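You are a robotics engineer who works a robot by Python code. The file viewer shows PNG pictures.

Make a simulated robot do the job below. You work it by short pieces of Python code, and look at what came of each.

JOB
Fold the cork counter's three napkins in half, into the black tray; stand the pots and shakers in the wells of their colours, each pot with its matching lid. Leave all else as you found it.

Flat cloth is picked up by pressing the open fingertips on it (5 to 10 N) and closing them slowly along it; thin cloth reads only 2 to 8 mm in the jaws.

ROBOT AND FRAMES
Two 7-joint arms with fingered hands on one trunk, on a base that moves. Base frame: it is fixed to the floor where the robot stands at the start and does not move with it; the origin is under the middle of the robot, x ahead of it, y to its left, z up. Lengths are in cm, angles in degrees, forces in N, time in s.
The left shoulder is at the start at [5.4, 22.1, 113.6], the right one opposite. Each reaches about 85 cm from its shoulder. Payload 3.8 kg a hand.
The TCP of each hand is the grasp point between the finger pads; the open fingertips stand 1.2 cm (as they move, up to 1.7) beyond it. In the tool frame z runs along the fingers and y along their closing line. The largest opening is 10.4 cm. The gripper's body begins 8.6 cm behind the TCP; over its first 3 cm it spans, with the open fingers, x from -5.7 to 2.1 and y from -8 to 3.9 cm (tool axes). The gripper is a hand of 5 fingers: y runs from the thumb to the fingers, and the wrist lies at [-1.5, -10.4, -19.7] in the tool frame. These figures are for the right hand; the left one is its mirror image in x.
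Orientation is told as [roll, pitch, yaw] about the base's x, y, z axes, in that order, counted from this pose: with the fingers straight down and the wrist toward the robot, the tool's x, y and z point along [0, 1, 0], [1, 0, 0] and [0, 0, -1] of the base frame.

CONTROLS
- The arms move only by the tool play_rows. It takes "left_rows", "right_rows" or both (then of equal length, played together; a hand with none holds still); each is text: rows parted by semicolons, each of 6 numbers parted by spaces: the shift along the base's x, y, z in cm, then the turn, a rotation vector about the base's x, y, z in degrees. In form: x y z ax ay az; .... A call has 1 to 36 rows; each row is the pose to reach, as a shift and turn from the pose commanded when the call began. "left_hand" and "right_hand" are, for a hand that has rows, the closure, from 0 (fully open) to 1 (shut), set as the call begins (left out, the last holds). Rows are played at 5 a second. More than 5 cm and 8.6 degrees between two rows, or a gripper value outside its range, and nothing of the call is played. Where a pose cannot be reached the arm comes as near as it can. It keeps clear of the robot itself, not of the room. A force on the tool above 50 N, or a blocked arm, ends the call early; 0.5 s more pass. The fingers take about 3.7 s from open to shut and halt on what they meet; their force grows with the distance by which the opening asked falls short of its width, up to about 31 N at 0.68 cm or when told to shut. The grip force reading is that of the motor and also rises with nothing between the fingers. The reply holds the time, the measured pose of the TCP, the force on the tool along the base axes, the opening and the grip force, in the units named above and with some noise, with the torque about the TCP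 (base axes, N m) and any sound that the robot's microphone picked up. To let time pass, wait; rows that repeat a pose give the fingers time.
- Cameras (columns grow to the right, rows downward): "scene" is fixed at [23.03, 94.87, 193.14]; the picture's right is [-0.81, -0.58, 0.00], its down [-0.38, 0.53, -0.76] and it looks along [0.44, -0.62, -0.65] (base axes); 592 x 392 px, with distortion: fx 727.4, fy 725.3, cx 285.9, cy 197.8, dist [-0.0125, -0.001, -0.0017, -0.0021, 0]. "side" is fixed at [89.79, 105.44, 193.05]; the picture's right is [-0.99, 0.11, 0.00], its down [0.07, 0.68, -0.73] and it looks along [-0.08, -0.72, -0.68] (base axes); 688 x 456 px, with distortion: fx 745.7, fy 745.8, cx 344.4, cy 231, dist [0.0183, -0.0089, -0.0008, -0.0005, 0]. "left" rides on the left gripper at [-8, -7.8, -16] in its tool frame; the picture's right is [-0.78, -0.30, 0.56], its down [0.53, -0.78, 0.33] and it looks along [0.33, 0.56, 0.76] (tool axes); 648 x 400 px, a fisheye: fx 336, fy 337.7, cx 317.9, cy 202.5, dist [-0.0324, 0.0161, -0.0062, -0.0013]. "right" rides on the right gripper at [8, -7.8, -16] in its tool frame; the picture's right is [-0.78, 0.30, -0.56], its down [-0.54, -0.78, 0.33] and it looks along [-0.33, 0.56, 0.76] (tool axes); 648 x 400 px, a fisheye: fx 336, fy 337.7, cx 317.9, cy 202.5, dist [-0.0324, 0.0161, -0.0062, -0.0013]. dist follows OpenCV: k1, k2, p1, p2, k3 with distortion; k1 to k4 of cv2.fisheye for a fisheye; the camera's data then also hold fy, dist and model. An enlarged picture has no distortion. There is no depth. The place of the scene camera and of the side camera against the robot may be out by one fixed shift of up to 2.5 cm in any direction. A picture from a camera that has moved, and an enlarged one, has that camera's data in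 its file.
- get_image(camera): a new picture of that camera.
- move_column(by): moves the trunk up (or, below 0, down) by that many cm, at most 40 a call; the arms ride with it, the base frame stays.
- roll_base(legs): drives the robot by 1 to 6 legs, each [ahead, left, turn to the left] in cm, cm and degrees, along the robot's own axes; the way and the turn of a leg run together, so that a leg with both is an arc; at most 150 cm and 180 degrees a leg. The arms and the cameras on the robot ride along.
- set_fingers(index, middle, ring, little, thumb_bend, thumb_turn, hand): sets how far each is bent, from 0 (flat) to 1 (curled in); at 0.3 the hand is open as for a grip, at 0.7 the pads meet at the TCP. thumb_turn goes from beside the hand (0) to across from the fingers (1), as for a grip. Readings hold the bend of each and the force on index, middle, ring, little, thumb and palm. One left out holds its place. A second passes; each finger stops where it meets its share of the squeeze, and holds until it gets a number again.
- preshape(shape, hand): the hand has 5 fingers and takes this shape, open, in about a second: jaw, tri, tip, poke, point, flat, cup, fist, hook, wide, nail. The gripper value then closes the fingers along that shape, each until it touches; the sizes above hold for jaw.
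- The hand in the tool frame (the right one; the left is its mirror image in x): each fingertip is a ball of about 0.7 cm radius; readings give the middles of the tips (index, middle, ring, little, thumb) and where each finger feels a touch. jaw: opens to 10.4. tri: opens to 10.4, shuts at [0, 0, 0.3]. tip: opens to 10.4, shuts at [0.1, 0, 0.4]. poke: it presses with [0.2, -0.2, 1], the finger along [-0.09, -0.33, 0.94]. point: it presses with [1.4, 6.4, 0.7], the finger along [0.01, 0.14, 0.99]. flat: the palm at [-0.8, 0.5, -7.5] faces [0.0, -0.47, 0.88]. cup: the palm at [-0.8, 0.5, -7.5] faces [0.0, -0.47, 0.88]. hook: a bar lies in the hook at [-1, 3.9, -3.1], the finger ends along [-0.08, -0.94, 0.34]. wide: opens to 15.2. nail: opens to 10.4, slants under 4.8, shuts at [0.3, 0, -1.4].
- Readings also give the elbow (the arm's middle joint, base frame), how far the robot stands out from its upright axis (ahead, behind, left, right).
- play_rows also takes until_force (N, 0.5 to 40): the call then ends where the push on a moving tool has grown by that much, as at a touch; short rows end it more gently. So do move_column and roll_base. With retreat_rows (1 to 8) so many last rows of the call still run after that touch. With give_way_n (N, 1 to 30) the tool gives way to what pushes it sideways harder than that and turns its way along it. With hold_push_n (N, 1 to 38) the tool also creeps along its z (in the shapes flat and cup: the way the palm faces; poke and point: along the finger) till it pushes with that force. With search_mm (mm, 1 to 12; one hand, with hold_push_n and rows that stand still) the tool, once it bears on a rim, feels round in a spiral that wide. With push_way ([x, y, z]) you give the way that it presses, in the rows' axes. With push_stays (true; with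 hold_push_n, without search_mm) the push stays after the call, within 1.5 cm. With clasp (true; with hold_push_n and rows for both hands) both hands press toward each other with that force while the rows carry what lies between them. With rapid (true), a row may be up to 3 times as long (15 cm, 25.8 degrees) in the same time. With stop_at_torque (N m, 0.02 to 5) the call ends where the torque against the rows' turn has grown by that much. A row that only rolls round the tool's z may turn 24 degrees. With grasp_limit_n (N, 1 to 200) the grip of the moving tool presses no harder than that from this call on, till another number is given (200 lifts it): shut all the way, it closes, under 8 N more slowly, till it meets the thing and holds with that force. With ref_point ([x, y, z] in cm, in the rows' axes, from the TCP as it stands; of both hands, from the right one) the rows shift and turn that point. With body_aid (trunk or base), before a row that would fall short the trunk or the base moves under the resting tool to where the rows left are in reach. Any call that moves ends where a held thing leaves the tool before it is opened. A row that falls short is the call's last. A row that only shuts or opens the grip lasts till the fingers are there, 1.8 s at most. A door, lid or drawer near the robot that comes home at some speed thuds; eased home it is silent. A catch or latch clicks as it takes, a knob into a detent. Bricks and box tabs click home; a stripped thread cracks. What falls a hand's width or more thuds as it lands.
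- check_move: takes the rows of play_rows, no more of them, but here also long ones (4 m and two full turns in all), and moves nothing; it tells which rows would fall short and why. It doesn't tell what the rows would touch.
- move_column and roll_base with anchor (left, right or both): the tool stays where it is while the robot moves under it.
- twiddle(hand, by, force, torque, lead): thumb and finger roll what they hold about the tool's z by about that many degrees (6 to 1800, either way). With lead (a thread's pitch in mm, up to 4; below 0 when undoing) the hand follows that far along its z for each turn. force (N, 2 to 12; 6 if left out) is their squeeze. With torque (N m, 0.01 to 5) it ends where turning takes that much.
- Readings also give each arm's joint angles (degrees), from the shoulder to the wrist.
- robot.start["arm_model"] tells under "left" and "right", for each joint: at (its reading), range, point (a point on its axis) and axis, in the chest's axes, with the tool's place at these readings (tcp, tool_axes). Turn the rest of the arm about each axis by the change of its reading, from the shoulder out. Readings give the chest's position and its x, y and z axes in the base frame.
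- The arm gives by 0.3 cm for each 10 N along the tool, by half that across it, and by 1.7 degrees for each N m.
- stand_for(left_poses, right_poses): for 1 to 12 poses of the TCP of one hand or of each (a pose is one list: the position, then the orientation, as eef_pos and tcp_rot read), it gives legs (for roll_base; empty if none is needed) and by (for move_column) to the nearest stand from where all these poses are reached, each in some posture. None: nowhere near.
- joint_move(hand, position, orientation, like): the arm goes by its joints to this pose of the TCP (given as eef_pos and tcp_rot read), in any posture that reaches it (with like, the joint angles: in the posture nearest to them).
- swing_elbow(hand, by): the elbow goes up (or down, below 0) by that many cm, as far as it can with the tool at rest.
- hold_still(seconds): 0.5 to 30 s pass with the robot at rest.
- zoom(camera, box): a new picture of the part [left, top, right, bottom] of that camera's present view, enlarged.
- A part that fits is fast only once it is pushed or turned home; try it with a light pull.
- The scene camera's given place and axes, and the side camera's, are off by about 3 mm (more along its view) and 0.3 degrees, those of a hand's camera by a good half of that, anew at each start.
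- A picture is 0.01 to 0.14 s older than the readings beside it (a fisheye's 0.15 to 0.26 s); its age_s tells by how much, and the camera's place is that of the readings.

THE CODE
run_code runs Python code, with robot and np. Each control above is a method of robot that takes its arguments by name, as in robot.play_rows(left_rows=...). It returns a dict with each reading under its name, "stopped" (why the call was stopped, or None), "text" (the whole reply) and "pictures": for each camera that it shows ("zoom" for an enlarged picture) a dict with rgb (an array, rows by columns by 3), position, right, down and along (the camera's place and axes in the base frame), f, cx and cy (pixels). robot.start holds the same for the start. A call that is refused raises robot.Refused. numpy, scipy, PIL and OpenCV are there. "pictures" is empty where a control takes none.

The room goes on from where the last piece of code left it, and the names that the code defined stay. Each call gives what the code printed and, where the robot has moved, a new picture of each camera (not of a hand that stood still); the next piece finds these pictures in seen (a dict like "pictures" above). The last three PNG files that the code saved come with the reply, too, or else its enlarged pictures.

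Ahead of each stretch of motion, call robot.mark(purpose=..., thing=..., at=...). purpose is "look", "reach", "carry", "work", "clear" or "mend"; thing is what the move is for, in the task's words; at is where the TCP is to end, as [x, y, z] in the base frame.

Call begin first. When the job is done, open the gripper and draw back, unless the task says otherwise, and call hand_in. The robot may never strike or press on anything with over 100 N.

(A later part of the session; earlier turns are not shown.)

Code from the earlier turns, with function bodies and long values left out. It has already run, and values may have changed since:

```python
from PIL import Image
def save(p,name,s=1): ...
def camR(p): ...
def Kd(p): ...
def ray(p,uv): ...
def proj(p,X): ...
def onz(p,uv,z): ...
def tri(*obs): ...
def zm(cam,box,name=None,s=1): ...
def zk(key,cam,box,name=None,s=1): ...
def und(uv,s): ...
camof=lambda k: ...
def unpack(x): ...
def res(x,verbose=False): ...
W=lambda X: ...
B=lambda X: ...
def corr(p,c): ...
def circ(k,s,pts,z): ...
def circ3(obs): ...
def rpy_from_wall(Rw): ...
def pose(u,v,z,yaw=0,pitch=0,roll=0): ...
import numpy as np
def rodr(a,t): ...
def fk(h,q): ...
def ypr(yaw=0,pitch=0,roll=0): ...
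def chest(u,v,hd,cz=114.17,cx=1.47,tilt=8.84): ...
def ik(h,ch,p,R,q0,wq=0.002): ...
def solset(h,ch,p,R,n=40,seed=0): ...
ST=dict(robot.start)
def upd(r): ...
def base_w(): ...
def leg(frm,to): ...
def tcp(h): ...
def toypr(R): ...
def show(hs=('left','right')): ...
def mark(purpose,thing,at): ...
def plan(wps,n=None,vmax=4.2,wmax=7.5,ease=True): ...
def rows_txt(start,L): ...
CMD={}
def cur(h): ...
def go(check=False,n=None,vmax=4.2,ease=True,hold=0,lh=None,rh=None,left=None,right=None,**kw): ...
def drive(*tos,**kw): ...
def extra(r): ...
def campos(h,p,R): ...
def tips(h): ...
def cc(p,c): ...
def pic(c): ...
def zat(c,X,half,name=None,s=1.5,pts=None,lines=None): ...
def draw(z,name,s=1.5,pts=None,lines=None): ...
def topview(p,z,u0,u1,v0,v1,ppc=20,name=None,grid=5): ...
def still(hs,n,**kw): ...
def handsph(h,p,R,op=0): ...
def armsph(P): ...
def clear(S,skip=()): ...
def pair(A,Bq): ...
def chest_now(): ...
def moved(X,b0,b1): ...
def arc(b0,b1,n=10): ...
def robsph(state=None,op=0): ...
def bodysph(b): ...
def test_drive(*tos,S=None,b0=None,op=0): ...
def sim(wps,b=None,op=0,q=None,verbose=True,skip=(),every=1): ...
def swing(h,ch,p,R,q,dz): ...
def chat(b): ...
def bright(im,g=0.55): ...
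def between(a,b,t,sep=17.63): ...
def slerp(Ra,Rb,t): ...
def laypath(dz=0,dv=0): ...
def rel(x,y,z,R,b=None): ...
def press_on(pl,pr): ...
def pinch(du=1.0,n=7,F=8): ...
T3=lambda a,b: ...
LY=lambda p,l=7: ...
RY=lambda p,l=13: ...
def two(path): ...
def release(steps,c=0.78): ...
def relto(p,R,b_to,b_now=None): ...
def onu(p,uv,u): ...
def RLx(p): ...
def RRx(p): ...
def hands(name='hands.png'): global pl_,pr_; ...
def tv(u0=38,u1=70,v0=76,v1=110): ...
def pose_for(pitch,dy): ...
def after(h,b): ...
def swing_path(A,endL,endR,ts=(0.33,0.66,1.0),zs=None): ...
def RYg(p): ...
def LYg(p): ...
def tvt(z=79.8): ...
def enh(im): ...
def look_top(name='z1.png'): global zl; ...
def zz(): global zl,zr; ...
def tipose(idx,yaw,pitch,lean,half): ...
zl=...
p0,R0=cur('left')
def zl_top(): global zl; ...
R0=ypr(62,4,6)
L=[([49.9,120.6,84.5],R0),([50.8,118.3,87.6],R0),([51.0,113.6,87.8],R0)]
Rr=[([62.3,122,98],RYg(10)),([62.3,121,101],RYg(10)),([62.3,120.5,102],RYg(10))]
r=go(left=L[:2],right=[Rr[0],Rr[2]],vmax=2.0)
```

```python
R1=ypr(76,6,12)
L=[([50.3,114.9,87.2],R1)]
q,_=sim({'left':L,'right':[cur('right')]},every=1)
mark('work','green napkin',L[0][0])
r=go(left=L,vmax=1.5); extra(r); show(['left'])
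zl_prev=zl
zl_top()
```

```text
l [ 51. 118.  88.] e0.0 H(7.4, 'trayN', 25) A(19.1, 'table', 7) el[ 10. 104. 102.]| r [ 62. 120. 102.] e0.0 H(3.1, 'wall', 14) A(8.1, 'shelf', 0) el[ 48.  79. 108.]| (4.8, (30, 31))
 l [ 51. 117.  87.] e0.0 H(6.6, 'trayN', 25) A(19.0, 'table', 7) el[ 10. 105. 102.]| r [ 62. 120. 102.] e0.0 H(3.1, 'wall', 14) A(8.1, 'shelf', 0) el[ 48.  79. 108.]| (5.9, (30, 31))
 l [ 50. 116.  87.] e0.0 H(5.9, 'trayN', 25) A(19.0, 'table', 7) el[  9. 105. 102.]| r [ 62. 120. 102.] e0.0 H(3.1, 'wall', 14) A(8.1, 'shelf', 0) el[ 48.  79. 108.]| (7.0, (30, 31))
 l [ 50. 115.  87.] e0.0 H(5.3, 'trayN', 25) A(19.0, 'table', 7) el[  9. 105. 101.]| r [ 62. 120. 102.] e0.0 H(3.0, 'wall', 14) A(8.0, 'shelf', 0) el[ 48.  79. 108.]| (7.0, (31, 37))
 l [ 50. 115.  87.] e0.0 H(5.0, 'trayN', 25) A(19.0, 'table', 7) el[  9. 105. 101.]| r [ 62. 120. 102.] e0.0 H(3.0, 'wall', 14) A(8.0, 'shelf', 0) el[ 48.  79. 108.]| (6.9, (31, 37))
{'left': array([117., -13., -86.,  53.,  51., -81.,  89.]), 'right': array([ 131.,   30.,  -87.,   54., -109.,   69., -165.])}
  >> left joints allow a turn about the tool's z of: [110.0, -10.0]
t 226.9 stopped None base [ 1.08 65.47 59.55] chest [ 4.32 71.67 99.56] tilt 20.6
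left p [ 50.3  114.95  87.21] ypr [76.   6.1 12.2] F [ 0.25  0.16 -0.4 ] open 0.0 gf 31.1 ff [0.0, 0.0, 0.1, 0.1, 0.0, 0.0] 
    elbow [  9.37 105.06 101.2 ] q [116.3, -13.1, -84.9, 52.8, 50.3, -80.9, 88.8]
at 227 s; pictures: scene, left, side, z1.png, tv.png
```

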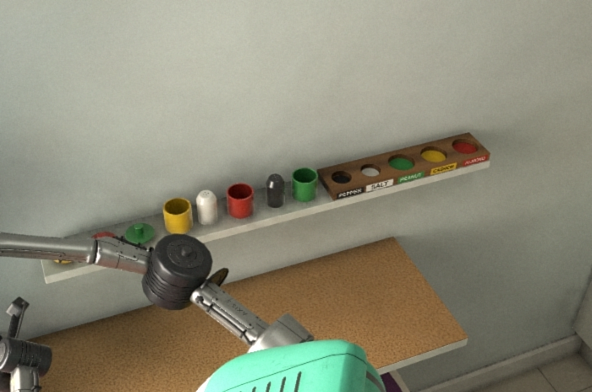

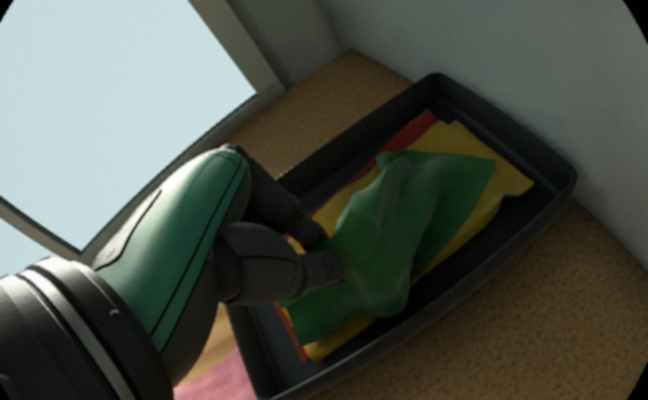

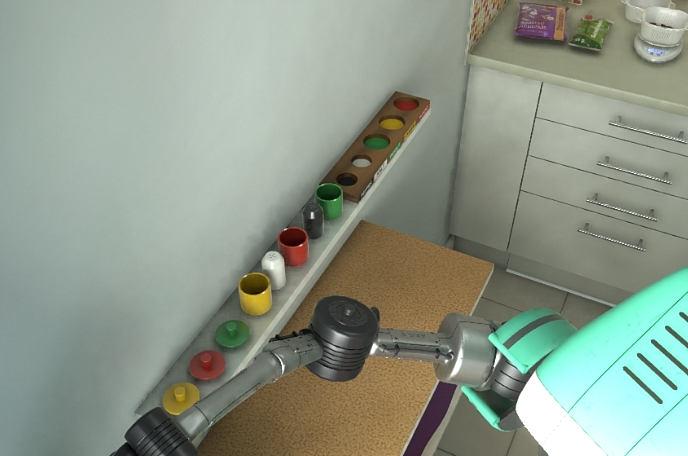

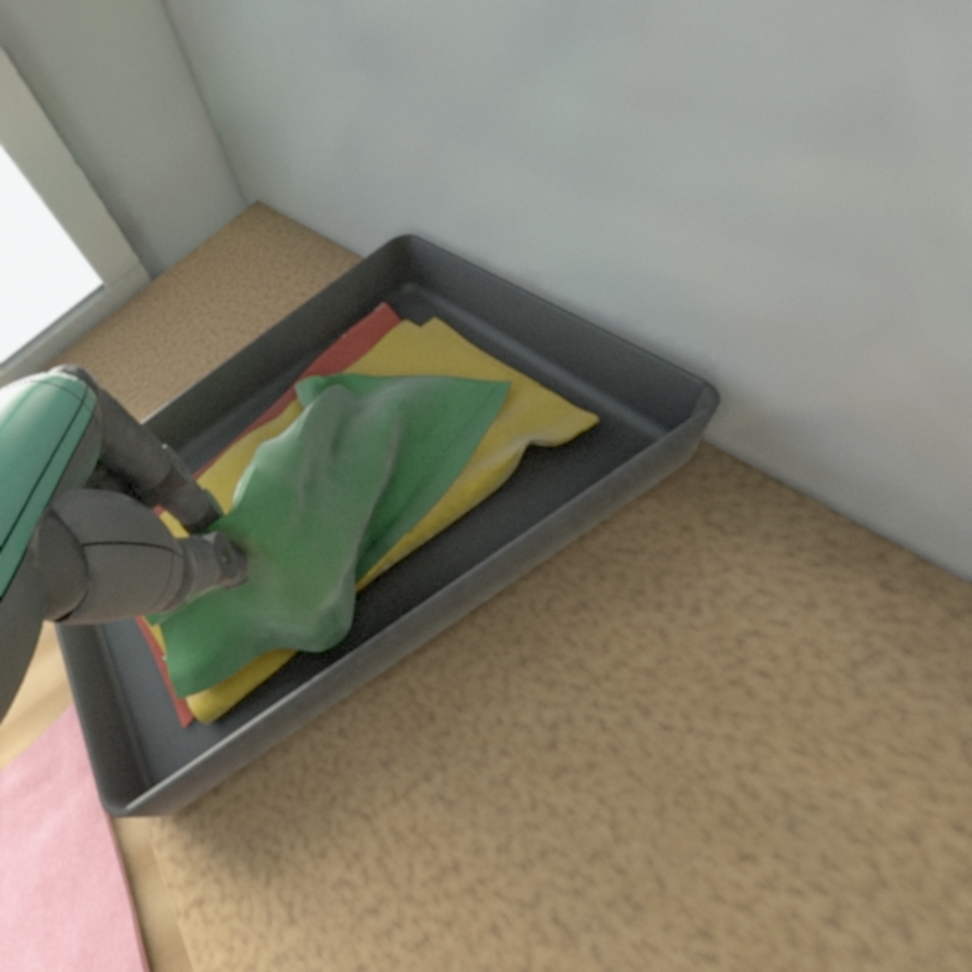

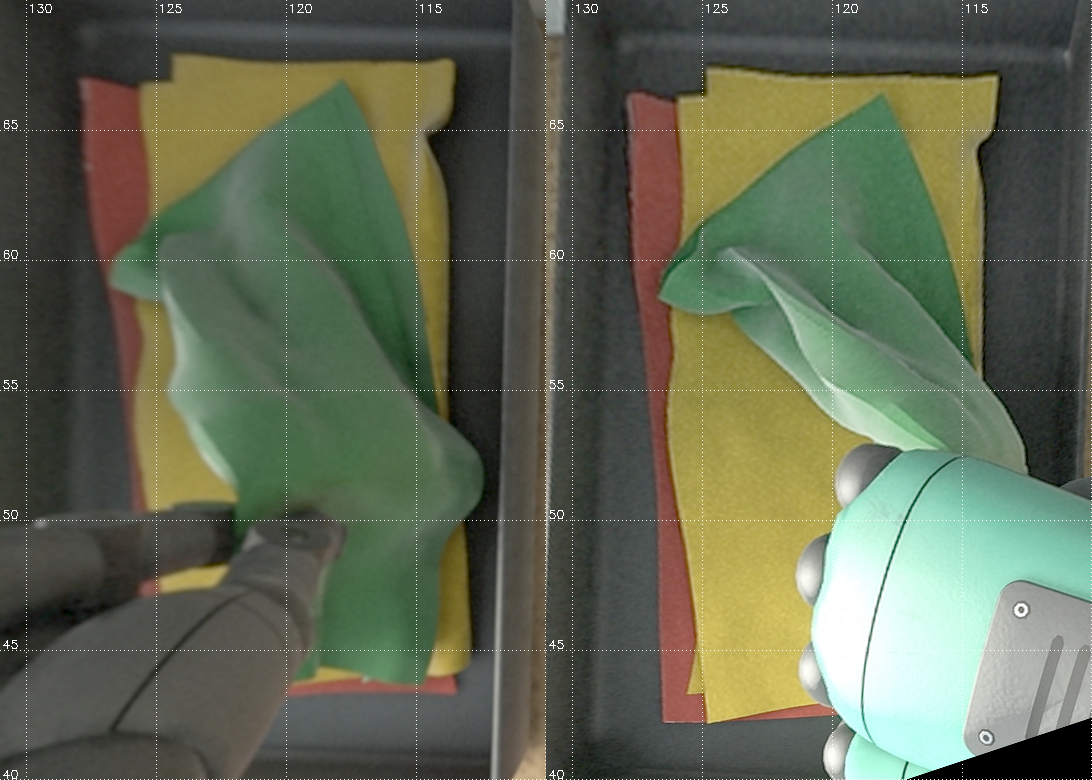

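```python
L=[([50.0,115.9,85.0],ypr(74,7,10)),([49.5,118.2,82.8],ypr(70,8,8)),([49.2,120.4,81.2],ypr(66,10,6))]
mark('work','green napkin',L[-1][0])
r=go(left=L,vmax=1.3); extra(r); show(['left'])
zl_top()
```

```text
>> left joints allow a turn about the tool's z of: [80.0, -20.0]
t 229.5 stopped None base [ 1.08 65.47 59.55] chest [ 4.3  71.6  99.74] tilt 20.4
left p [ 49.21 120.44  81.21] ypr [66.1 10.   6.1] F [ 0.19 -0.11  0.  ] open 0.0 gf 31.0 ff [0.1, 0.1, 0.0, 0.0, 0.0, 0.0] 
    elbow [  7.66 106.95  98.71] q [111.1, -8.2, -90.7, 52.4, 47.4, -69.4, 78.3]
at 230 s; pictures: scene, left, side, z1.png, tv.png
```

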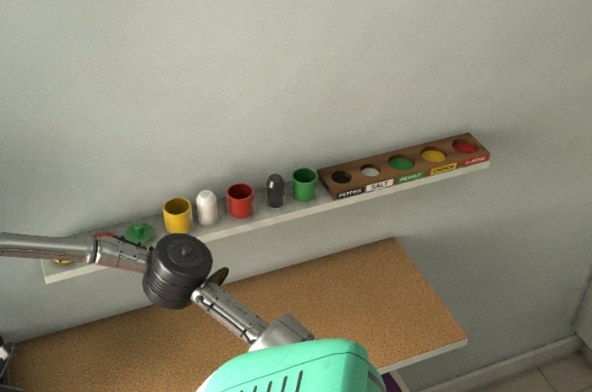

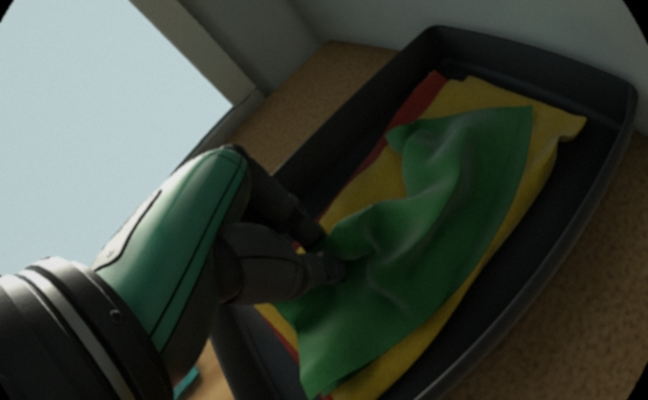

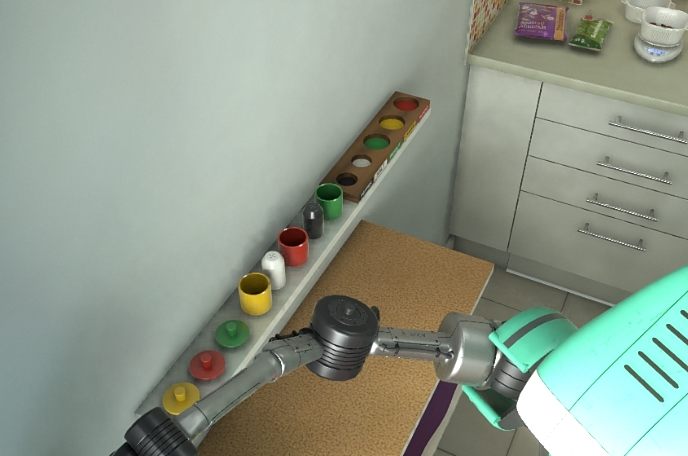

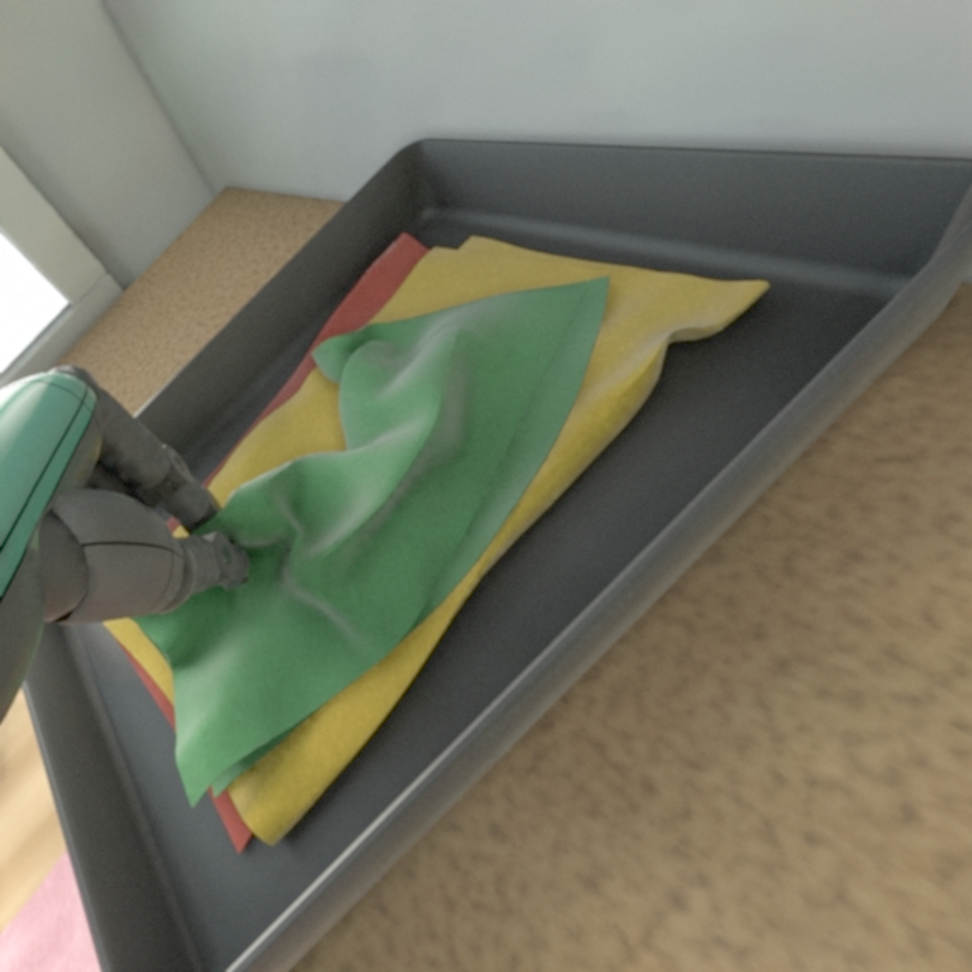

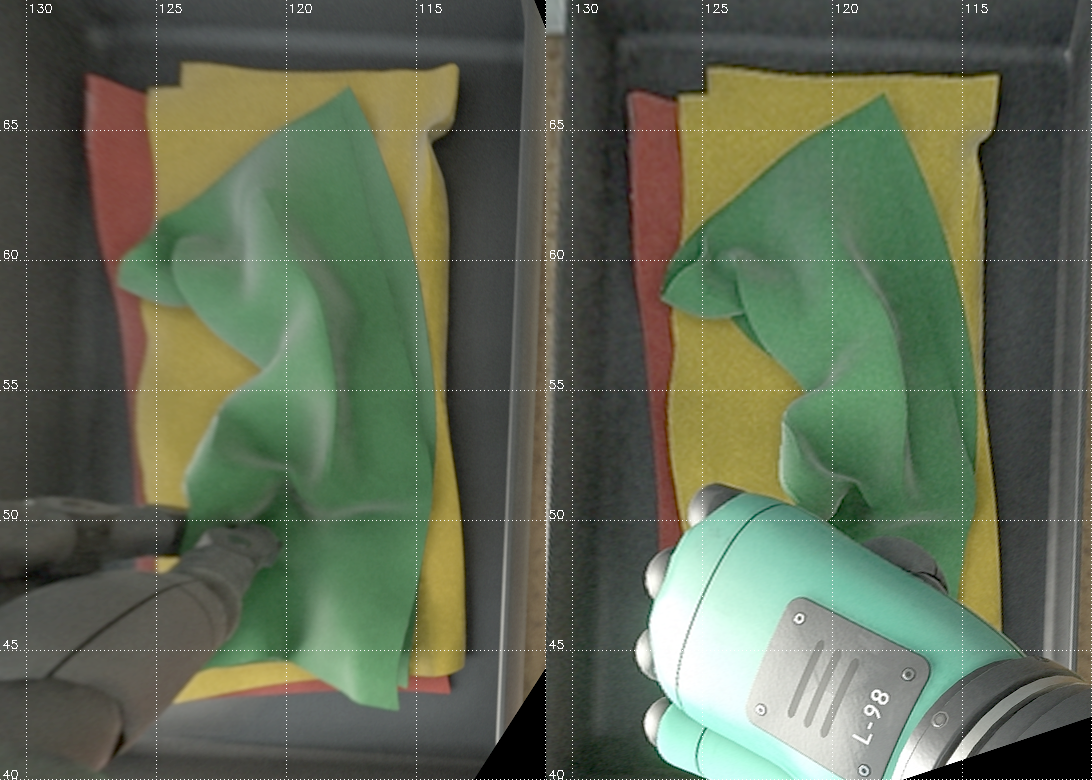

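```python
p0,R0=cur('left')
R2_=ypr(60,10,8)
rowsL=[(p0+[0,0.7,-0.2],R0),(p0+[0,1.3,-0.2],R0),(p0+[0,1.8,-0.1],R0),(p0+[0,2.4,0.1],R0),(p0+[0,3.2,0.4],R0),(p0+[0,4.2,0.8],R0),(p0+[-0.2,4.8,1.8],R0),(p0+[-1.2,4.6,3.2],slerp(R0,R2_,0.5)),(p0+[-3,3.6,4],R2_),([44.6,123.4,85.3],ypr(56,9,10))]
mark('clear','green napkin',rowsL[-1][0])
r=upd(robot.play_rows(left_rows=rows_txt((p0,R0),rowsL[:1]))); 
r=upd(robot.play_rows(left_rows=rows_txt(rowsL[0],rowsL[1:]),left_hand=0.7)); CMD['left']=rowsL[-1]; extra(r); show(['left'])
zl_top()
```

```text
>> left joints allow a turn about the tool's z of: [80.0, -50.0]
t 232.5 stopped None base [ 1.08 65.47 59.55] chest [ 4.25 71.57 99.77] tilt 20.4
left p [ 44.56 123.54  85.3 ] ypr [55.9  9.1 10.1] F [ 0.78 -0.1   0.3 ] open 3.13 gf 0.0 ff [0.0, 0.1, 0.0, 0.1, 0.0, 0.0] 
    elbow [  0.56 112.1   99.7 ] q [112.3, 9.0, -85.5, 68.7, 53.7, -63.9, 67.5]
at 232 s; pictures: scene, left, side, z1.png, tv.png
```

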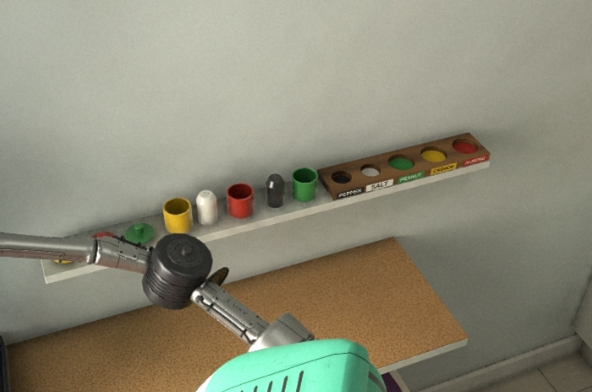

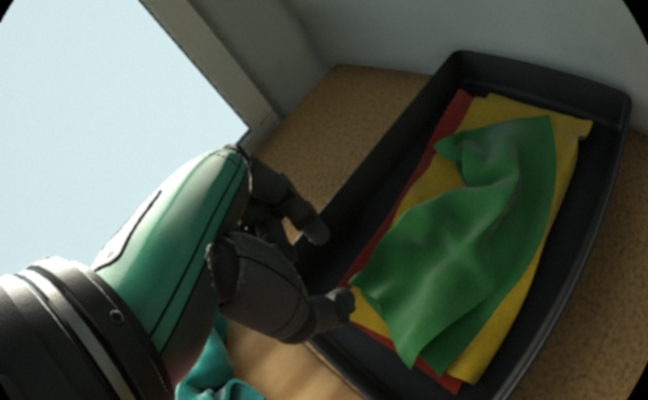

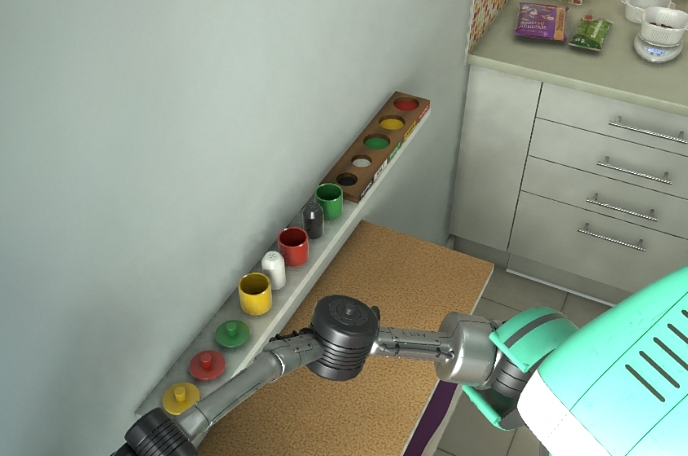

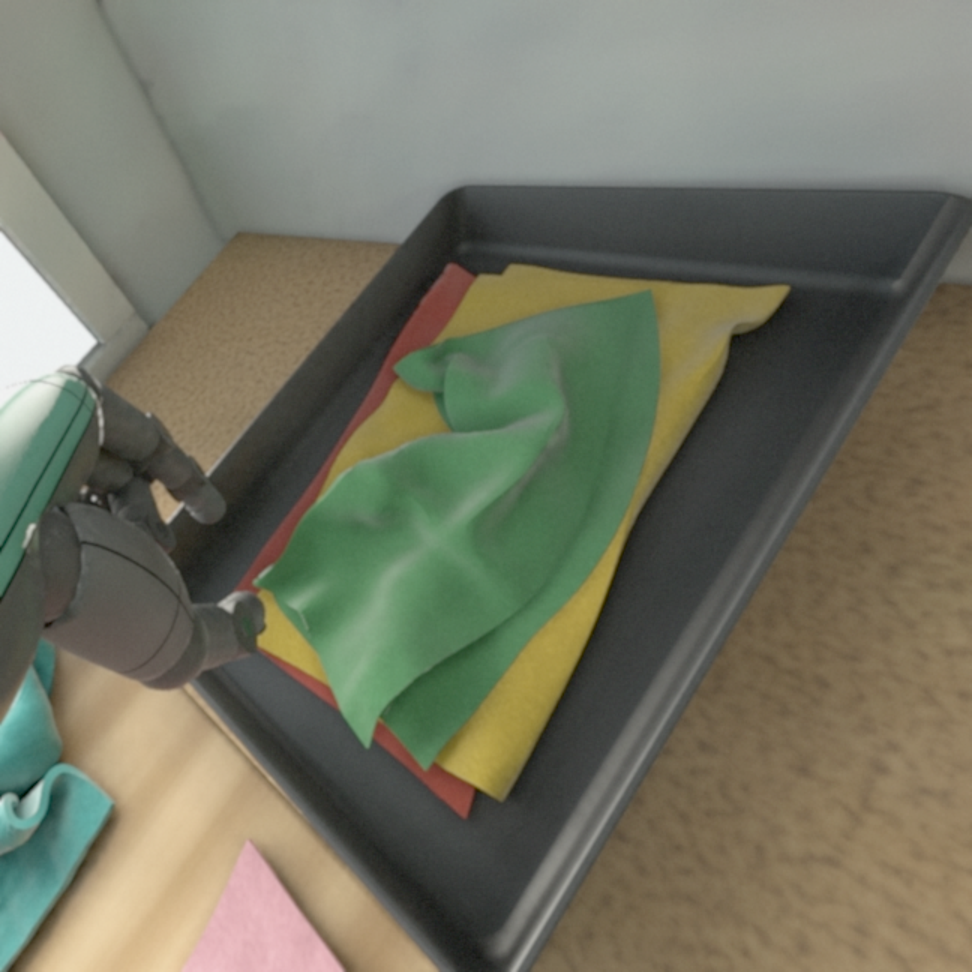

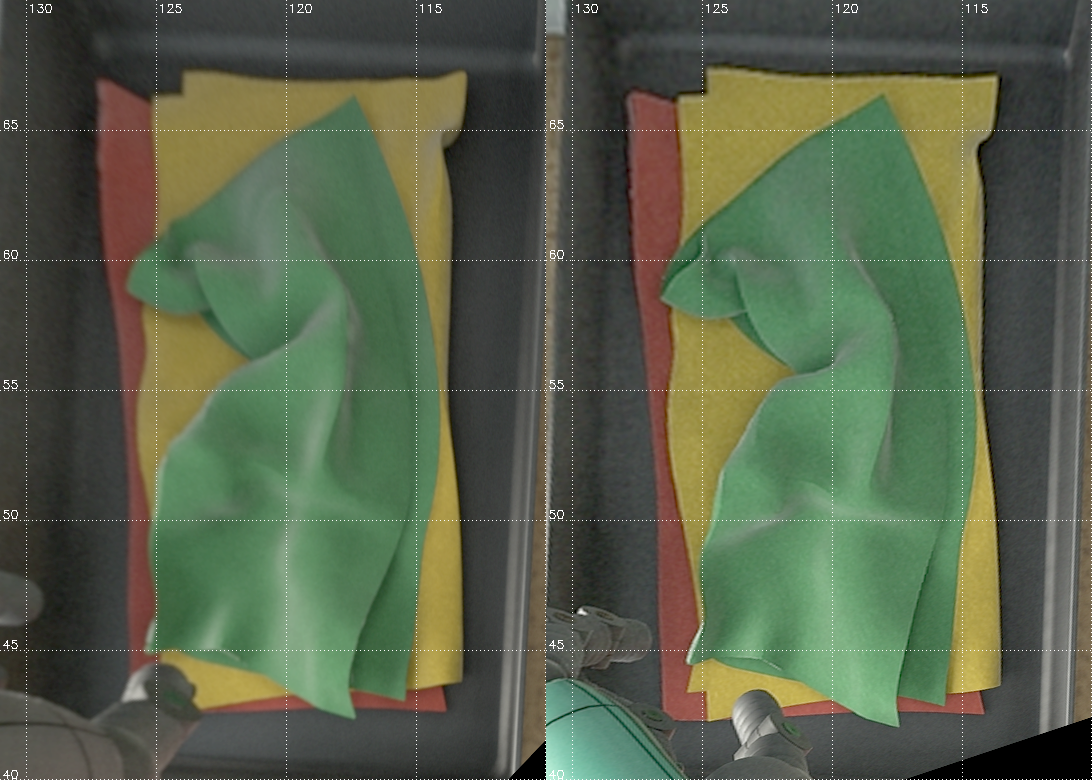

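```python
def tipose_r(c,yaw,pitch,lean):
    R=ypr(yaw,pitch,lean); return (np.array(c,float)-R@np.array([0,0,-0.35]),R)
for lean,yaw in((2,72),(6,74),(-3,72)):
    Wa=tipose_r([59.6,124.9,85],yaw,4,lean); Wb=tipose_r([59.6,124.9,79.3],yaw,2,lean)
    print(lean,yaw)
    Lp=([42.8,123.5,85.6],ypr(56,9,12))
    q,_=sim({'left':[Lp,Lp],'right':[Wa,Wb]},every=4,op=0.3)
```

```text
2 72
 l [ 44. 123.  85.] e0.0 H(2.7, 'trayFr', 8) A(17.6, 'table', 0) el[  0. 112. 100.]| r [ 62. 121. 101.] e0.0 H(3.1, 'wall', 14) A(8.0, 'shelf', 0) el[ 48.  79. 107.]| (9.7, (31, 31))
 l [ 43. 123.  86.] e0.0 H(2.4, 'trayFr', 8) A(17.5, 'table', 0) el[ -1. 113.  99.]| r [ 60. 124.  93.] e0.0 H(4.2, 'wall', 14) A(6.5, 'lids', 3) el[ 48.  81. 104.]| (6.4, (31, 31))
 l [ 43. 124.  86.] e0.0 H(2.4, 'trayFr', 8) A(17.4, 'table', 0) el[ -2. 113.  99.]| r [ 60. 125.  85.] e0.0 H(2.9, 'trayF', 0) A(4.0, 'shelf', 3) el[ 48.  82. 100.]| (6.1, (31, 31))
 l [ 43. 124.  86.] e0.0 H(2.4, 'trayFr', 8) A(17.4, 'table', 0) el[ -2. 113.  99.]| r [ 60. 125.  80.] e0.2 H(0.6, 'counter', 0) A(4.3, 'shelf', 3) el[48. 82. 99.]| (4.7, (16, 31))
{'left': array([112.,  14., -85.,  75.,  54., -64.,  69.]), 'right': array([ 110.,   25.,  -89.,   44.,  -98.,   53., -171.])}
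6 74
 l [ 44. 123.  85.] e0.0 H(2.7, 'trayFr', 8) A(17.6, 'table', 0) el[  0. 112. 100.]| r [ 62. 121. 101.] e0.0 H(3.2, 'wall', 14) A(8.0, 'shelf', 0) el[ 48.  79. 107.]| (9.6, (31, 31))
 l [ 43. 123.  86.] e0.0 H(2.4, 'trayFr', 8) A(17.5, 'table', 0) el[ -1. 113.  99.]| r [ 60. 124.  93.] e0.0 H(4.5, 'wall', 14) A(6.8, 'lids', 3) el[ 48.  81. 104.]| (5.6, (31, 31))
 l [ 43. 124.  86.] e0.0 H(2.4, 'trayFr', 8) A(17.4, 'table', 0) el[ -2. 113.  99.]| r [ 60. 125.  85.] e0.3 H(2.9, 'trayF', 0) A(4.6, 'shelf', 3) el[ 48.  82. 101.]| (5.4, (19, 31))
 l [ 43. 124.  86.] e0.0 H(2.4, 'trayFr', 8) A(17.4, 'table', 0) el[ -2. 113.  99.]| r [ 60. 125.  80.] e0.2 H(0.5, 'counter', 0) A(4.8, 'shelf', 3) el[ 48.  83. 100.]| (4.0, (16, 31))
{'left': array([112.,  14., -85.,  75.,  54., -64.,  69.]), 'right': array([ 114.,   25.,  -96.,   46.,  -96.,   50., -171.])}
-3 72
 l [ 44. 123.  85.] e0.0 H(2.7, 'trayFr', 8) A(17.6, 'table', 0) el[  0. 112. 100.]| r [ 62. 121. 101.] e0.0 H(3.1, 'wall', 14) A(8.0, 'shelf', 0) el[ 48.  79. 107.]| (9.8, (31, 31))
 l [ 43. 123.  86.] e0.0 H(2.4, 'trayFr', 8) A(17.5, 'table', 0) el[ -1. 113.  99.]| r [ 60. 124.  93.] e0.0 H(3.7, 'wall', 15) A(5.9, 'lids', 3) el[ 48.  81. 104.]| (7.3, (31, 31))
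 l [ 43. 124.  86.] e0.0 H(2.4, 'trayFr', 8) A(17.4, 'table', 0) el[ -2. 113.  99.]| r [ 60. 125.  85.] e0.9 H(2.9, 'trayF', 0) A(3.1, 'shelf', 3) el[ 48.  82. 100.]| (6.7, (31, 31))
 l [ 43. 124.  86.] e0.0 H(2.4, 'trayFr', 8) A(17.4, 'table', 0) el[ -2. 113.  99.]| r [ 60. 125.  80.] e1.4 H(0.5, 'counter', 4) A(3.4, 'shelf', 3) el[48. 82. 99.]| (6.2, (16, 31))
{'left': array([112.,  14., -85.,  75.,  54., -64.,  69.]), 'right': array([ 111.,   25.,  -90.,   42.,  -90.,   51., -171.])}
at 232 s; pictures: none, as the robot has not moved
```

```python
Wb=tipose_r([59.6,124.9,79.3],65,2,3); Wa=tipose_r([59.7,124.6,84.5],65,4,4)
Lb=(np.array([45.6,124.2,79.9]),ypr(56,4,10))
q,_=sim({'left':[cur('left'),Lb],'right':[Wa,Wb]},every=4,op=0.3)
r=upd(robot.preshape(shape='tip',hand='right'))
mark('mend','green napkin',Wb[0])
r=go(right=[Wa],rh=0.7,n=11); extra(r); show(); print(ST['right_fingertips'],tips('right')[[0,4]])
zl=zat('left',[55,123,79.5],9); zr=zat('right',[57,123,79.5],7)
Image.fromarray(bright(np.asarray(zl['rgb']))).resize((972,972),Image.BICUBIC).save('z1.png')
Image.fromarray(bright(np.asarray(zr['rgb']))).resize((972,972),Image.BICUBIC).save('z2.png')
zr2=zat('right',[46,123,79.5],5); Image.fromarray(bright(np.asarray(zr2['rgb']))).resize((972,972),Image.BICUBIC).save('z3.png')
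```

```text
l [ 45. 123.  85.] e0.0 H(2.8, 'trayFr', 8) A(17.6, 'table', 0) el[  1. 112. 100.]| r [ 62. 121. 101.] e0.0 H(3.1, 'wall', 14) A(8.0, 'shelf', 0) el[ 48.  79. 107.]| (9.5, (31, 31))
 l [ 45. 123.  85.] e0.0 H(2.8, 'trayFr', 8) A(17.6, 'table', 0) el[  1. 112. 100.]| r [ 60. 123.  93.] e0.0 H(4.1, 'wall', 14) A(7.0, 'shelf', 0) el[ 48.  81. 104.]| (5.6, (31, 31))
 l [ 45. 123.  85.] e0.0 H(2.7, 'trayFr', 8) A(17.6, 'table', 0) el[  1. 112. 100.]| r [ 60. 125.  84.] e0.0 H(2.9, 'trayF', 0) A(5.1, 'shelf', 3) el[ 48.  82. 100.]| (3.2, (19, 31))
 l [ 46. 124.  80.] e0.0 H(-0.4, 'trayF', 13) A(15.3, 'trayFr', 6) el[  3. 111.  97.]| r [ 60. 125.  80.] e0.0 H(0.5, 'counter', 0) A(5.2, 'shelf', 3) el[48. 83. 99.]| (2.9, (22, 31))
{'left': array([108.,   4., -86.,  58.,  57., -60.,  61.]), 'right': array([ 110.,   25.,  -89.,   47., -106.,   55., -160.])}
  >> right joints allow a turn about the tool's z of: [60.0, 0.0]
t 236.0 stopped None base [ 1.08 65.47 59.55] chest [ 4.25 71.57 99.77] tilt 20.4
left p [ 44.6  123.44  85.31] ypr [55.9  9.  10.1] F [ 0.36 -0.01  0.  ] open 3.13 gf 0.1 ff [0.0, 0.0, 0.0, 0.0, 0.1, 0.0] 
    elbow [  0.6  112.03  99.71] q [112.3, 8.9, -85.4, 68.6, 53.9, -64.0, 67.4]
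right p [ 59.66 124.58  84.82] ypr [64.9  4.1  4. ] F [-0.14  0.03 -0.1 ] open 2.84 gf 0.1 ff [0.0, 0.0, 0.0, 0.0, 0.0, 0.0] 
    elbow [ 48.19  81.65 100.7 ] q [114.8, 27.1, -88.0, 51.1, -107.4, 58.0, -158.3]
[[-0.04, 2.3, 0.44], [-0.88, -0.4, -4.69], [-2.42, -0.74, -5.48], [-3.74, -0.81, -6.23], [0.01, -2.29, 0.31]] [[ 60.7  126.66  84.55]
 [ 58.72 122.52  84.35]]
at 236 s; pictures: scene, right, side, z1.png, z2.png, z3.png
```

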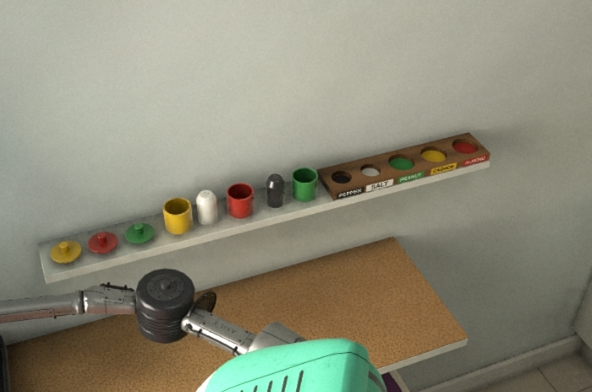

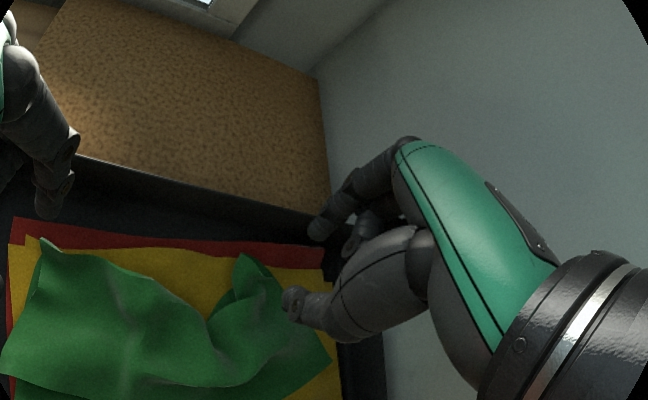

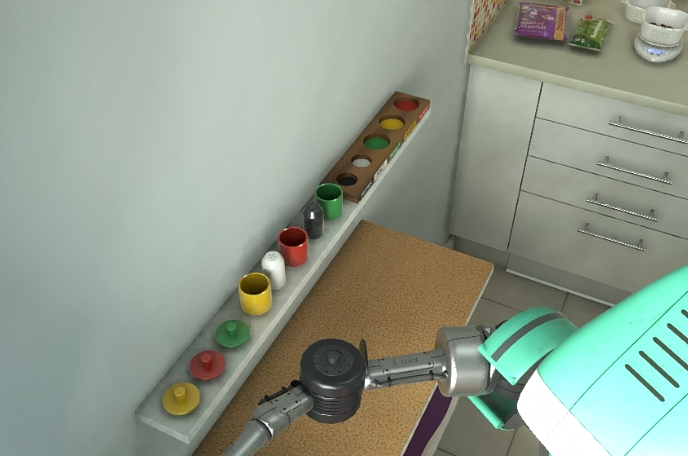

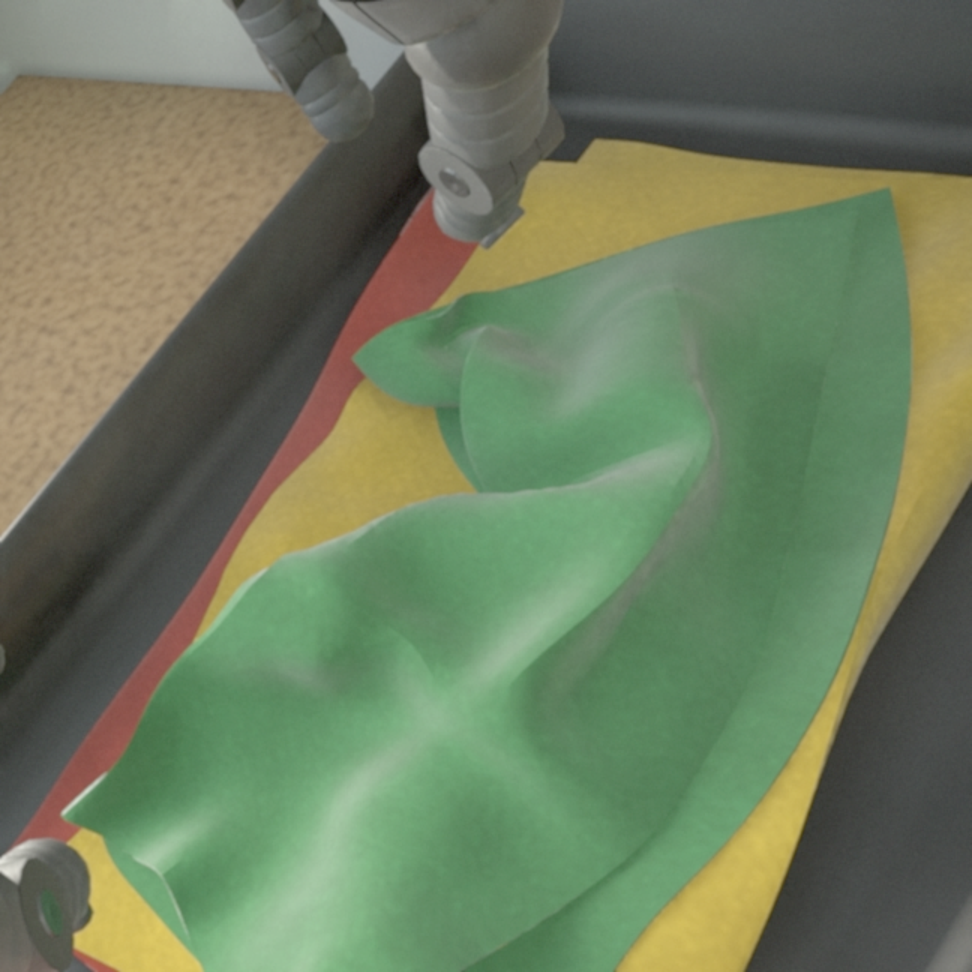

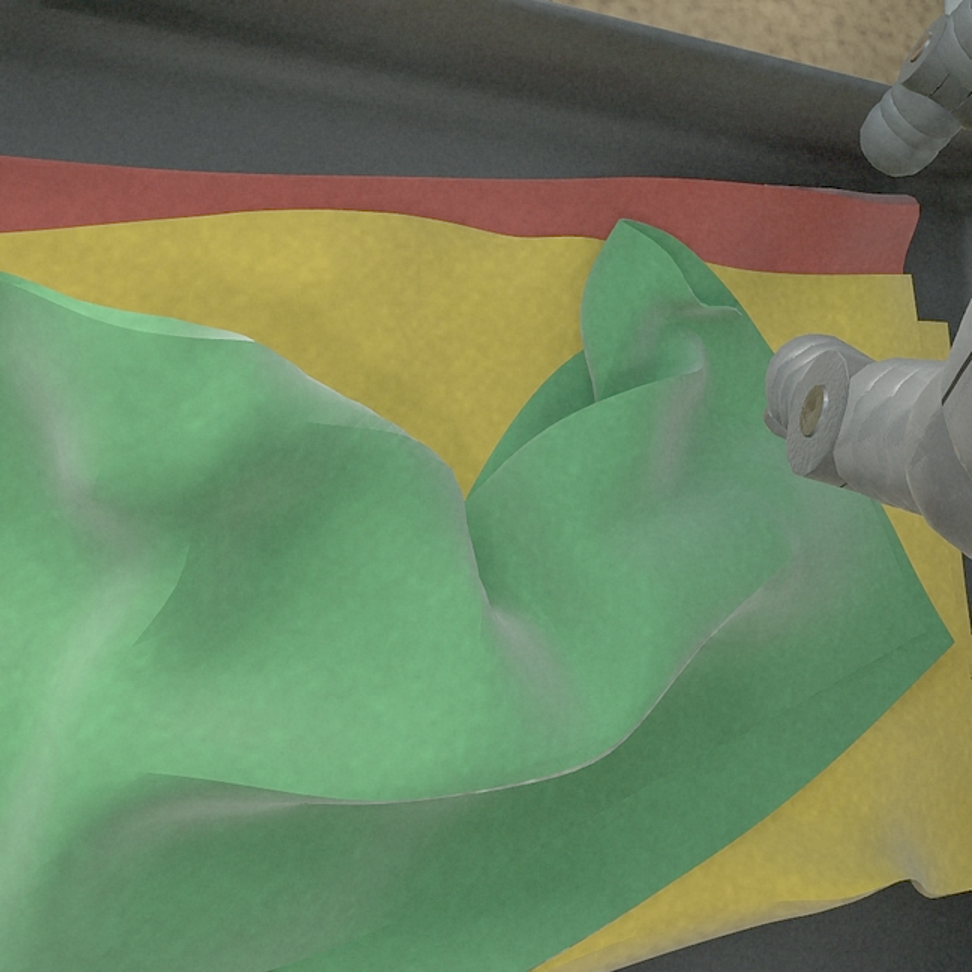

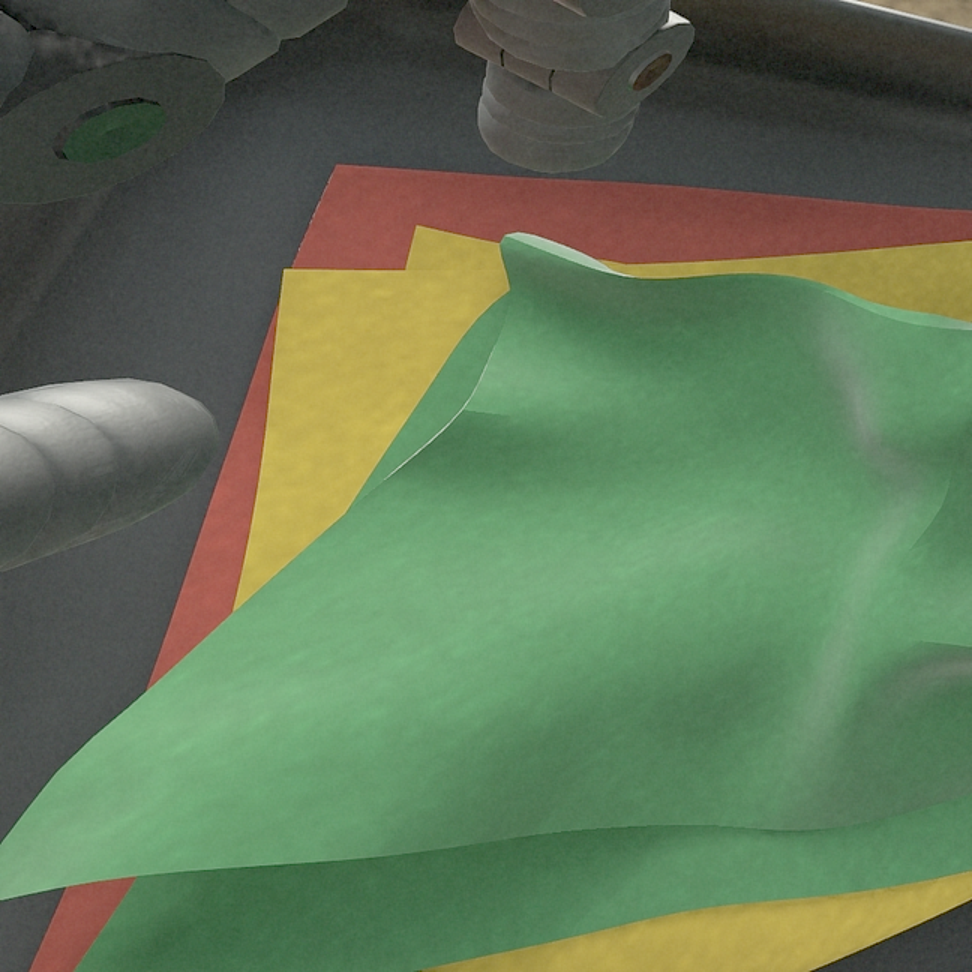

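```python
f=lambda x,y:np.array([x,y])/1.5
print('leaf tip',tri((zl,f(353,359)),(zr,f(622,219))))
print('bump',tri((zl,f(484,327)),(zr,f(700,345))))
print('edge kink',tri((zl,f(466,296)),(zr,f(737,309))))
print('right corner',tri((zl,f(889,188)),(zr,f(953,641))))
print('left lip end',tri((zl,f(63,816)),(zr2,f(503,240))))
print('left edge bump',tri((zl,f(163,874)),(zr2,f(466,408))))
print('yellow corner',tri((zl,f(596,139)),(zr,f(949,323))), 'V',tri((zl,f(711,431)),(zr,f(605,757))))
print('top-left corner ray',[onz(zr2,f(-5,900),z).round(1) for z in (79,79.5,80)])
```

```text
leaf tip (array([ 58.38, 126.29,  79.29]), [0.39, 0.39])
bump (array([ 60.32, 123.94,  78.99]), [0.47, 0.47])
edge kink (array([ 60.98, 124.66,  79.26]), [0.4, 0.4])
right corner (array([ 66.64, 117.93,  78.48]), [0.42, 0.42])
left lip end (array([ 44.66, 124.9 ,  80.28]), [0.32, 0.32])
left edge bump (array([ 44.85, 122.4 ,  79.97]), [0.35, 0.35])
yellow corner (array([ 67.91, 124.84,  78.04]), [0.42, 0.42]) V (array([ 56.98, 117.55,  81.63]), [0.46, 0.46])
top-left corner ray [array([ 42. , 117.3,  79. ]), array([ 42.1, 117.4,  79.5]), array([ 42.3, 117.5,  80. ])]
at 236 s; pictures: none, as the robot has not moved
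```

```python
print('leaf tip R',onz(zr,f(622,219),79.25),'leaf centre',onz(zr,f(640,290),79.2),'left lip L',onz(zl,f(63,816),80.3),onz(zl,f(125,750),80.0))
Wr=tipose_r([59.0,125.0,79.25],65,-1.5,3); Wl=tipose_r([46.7,123.55,79.45],56,2,8)
Wr0=(Wr[0]+[0.1,0.3,2.2],Wr[1]); Wl0=(Wl[0]+[0.2,0.7,2.2],Wl[1])
q,_=sim({'left':[Wl0,Wl],'right':[Wr0,Wr]},every=2,op=0.3)
mark('mend','green napkin',Wr[0])
r=go(left=[Wl0,Wl],right=[Wr0,Wr],vmax=1.5); extra(r); show(); print(tips('left')[[0,4]],tips('right')[[0,4]])
def close_views():
    global zl,zr,zr2
    zl=zat('left',[52,122,79.5],10); zr=zat('right',[57,123,79.5],6); zr2=zat('right',[47,123,79.5],5)
    for z,n in((zl,'z1.png'),(zr,'z2.png'),(zr2,'z3.png')): Image.fromarray(bright(np.asarray(z['rgb']))).resize((900,900),Image.BICUBIC).save(n)
close_views()
```

```text
leaf tip R [ 58.02 126.44  79.25] leaf centre [ 58.42 125.09  79.2 ] left lip L [ 44.91 124.67  80.3 ] [ 46.91 124.55  80.  ]
 l [ 45. 124.  85.] e0.0 H(2.8, 'trayFr', 12) A(17.6, 'table', 0) el[  2. 111. 100.]| r [ 60. 125.  84.] e0.0 H(2.8, 'trayF', 0) A(5.3, 'shelf', 3) el[ 47.  83. 101.]| (3.0, (22, 31))
 l [ 47. 124.  82.] e0.0 H(0.7, 'trayF', 12) A(16.8, 'trayFr', 6) el[  5. 109.  99.]| r [ 59. 125.  82.] e0.0 H(1.0, 'trayF', 1) A(6.5, 'shelf', 3) el[ 45.  85. 100.]| (1.6, (22, 31))
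 l [ 47. 124.  80.] e0.0 H(0.1, 'trayF', 13) A(14.9, 'trayFr', 6) el[  5. 109.  98.]| r [ 59. 125.  80.] e0.0 H(0.4, 'trayF', 2) A(6.2, 'shelf', 3) el[46. 84. 99.]| (1.7, (22, 31))
{'left': array([109.,  -1., -86.,  51.,  59., -62.,  58.]), 'right': array([ 111.,   21.,  -88.,   40., -104.,   58., -164.])}
  >> left joints allow a turn about the tool's z of: [60.0, -30.0]
  >> right joints allow a turn about the tool's z of: [40.0, 0.0]
t 238.4 stopped None base [ 1.08 65.47 59.55] chest [ 4.25 71.54 99.78] tilt 20.4
left p [ 46.7  123.56  79.81] ypr [56.1  2.   8.2] F [0.5  0.32 0.2 ] open 3.13 gf 0.0 ff [0.0, 0.0, 0.1, 0.1, 0.0, 0.0] 
    elbow [  4.79 109.39  97.59] q [108.1, -0.9, -84.8, 51.1, 58.3, -62.3, 57.3]
right p [ 58.95 125.02  79.63] ypr [64.8 -1.3  2.9] F [-0.05  0.08 -0.2 ] open 2.81 gf 0.0 ff [0.0, 0.1, 0.0, 0.0, 0.0, 0.0] 
    elbow [46.18 84.03 98.7 ] q [110.7, 20.9, -87.7, 40.9, -104.3, 58.1, -162.8]
[[ 48.09 125.47  79.47]
 [ 45.38 121.46  79.45]] [[ 59.98 127.07  79.14]
 [ 57.97 122.94  79.37]]
at 238 s; pictures: scene, right, left, side, z1.png, z2.png, z3.png
```

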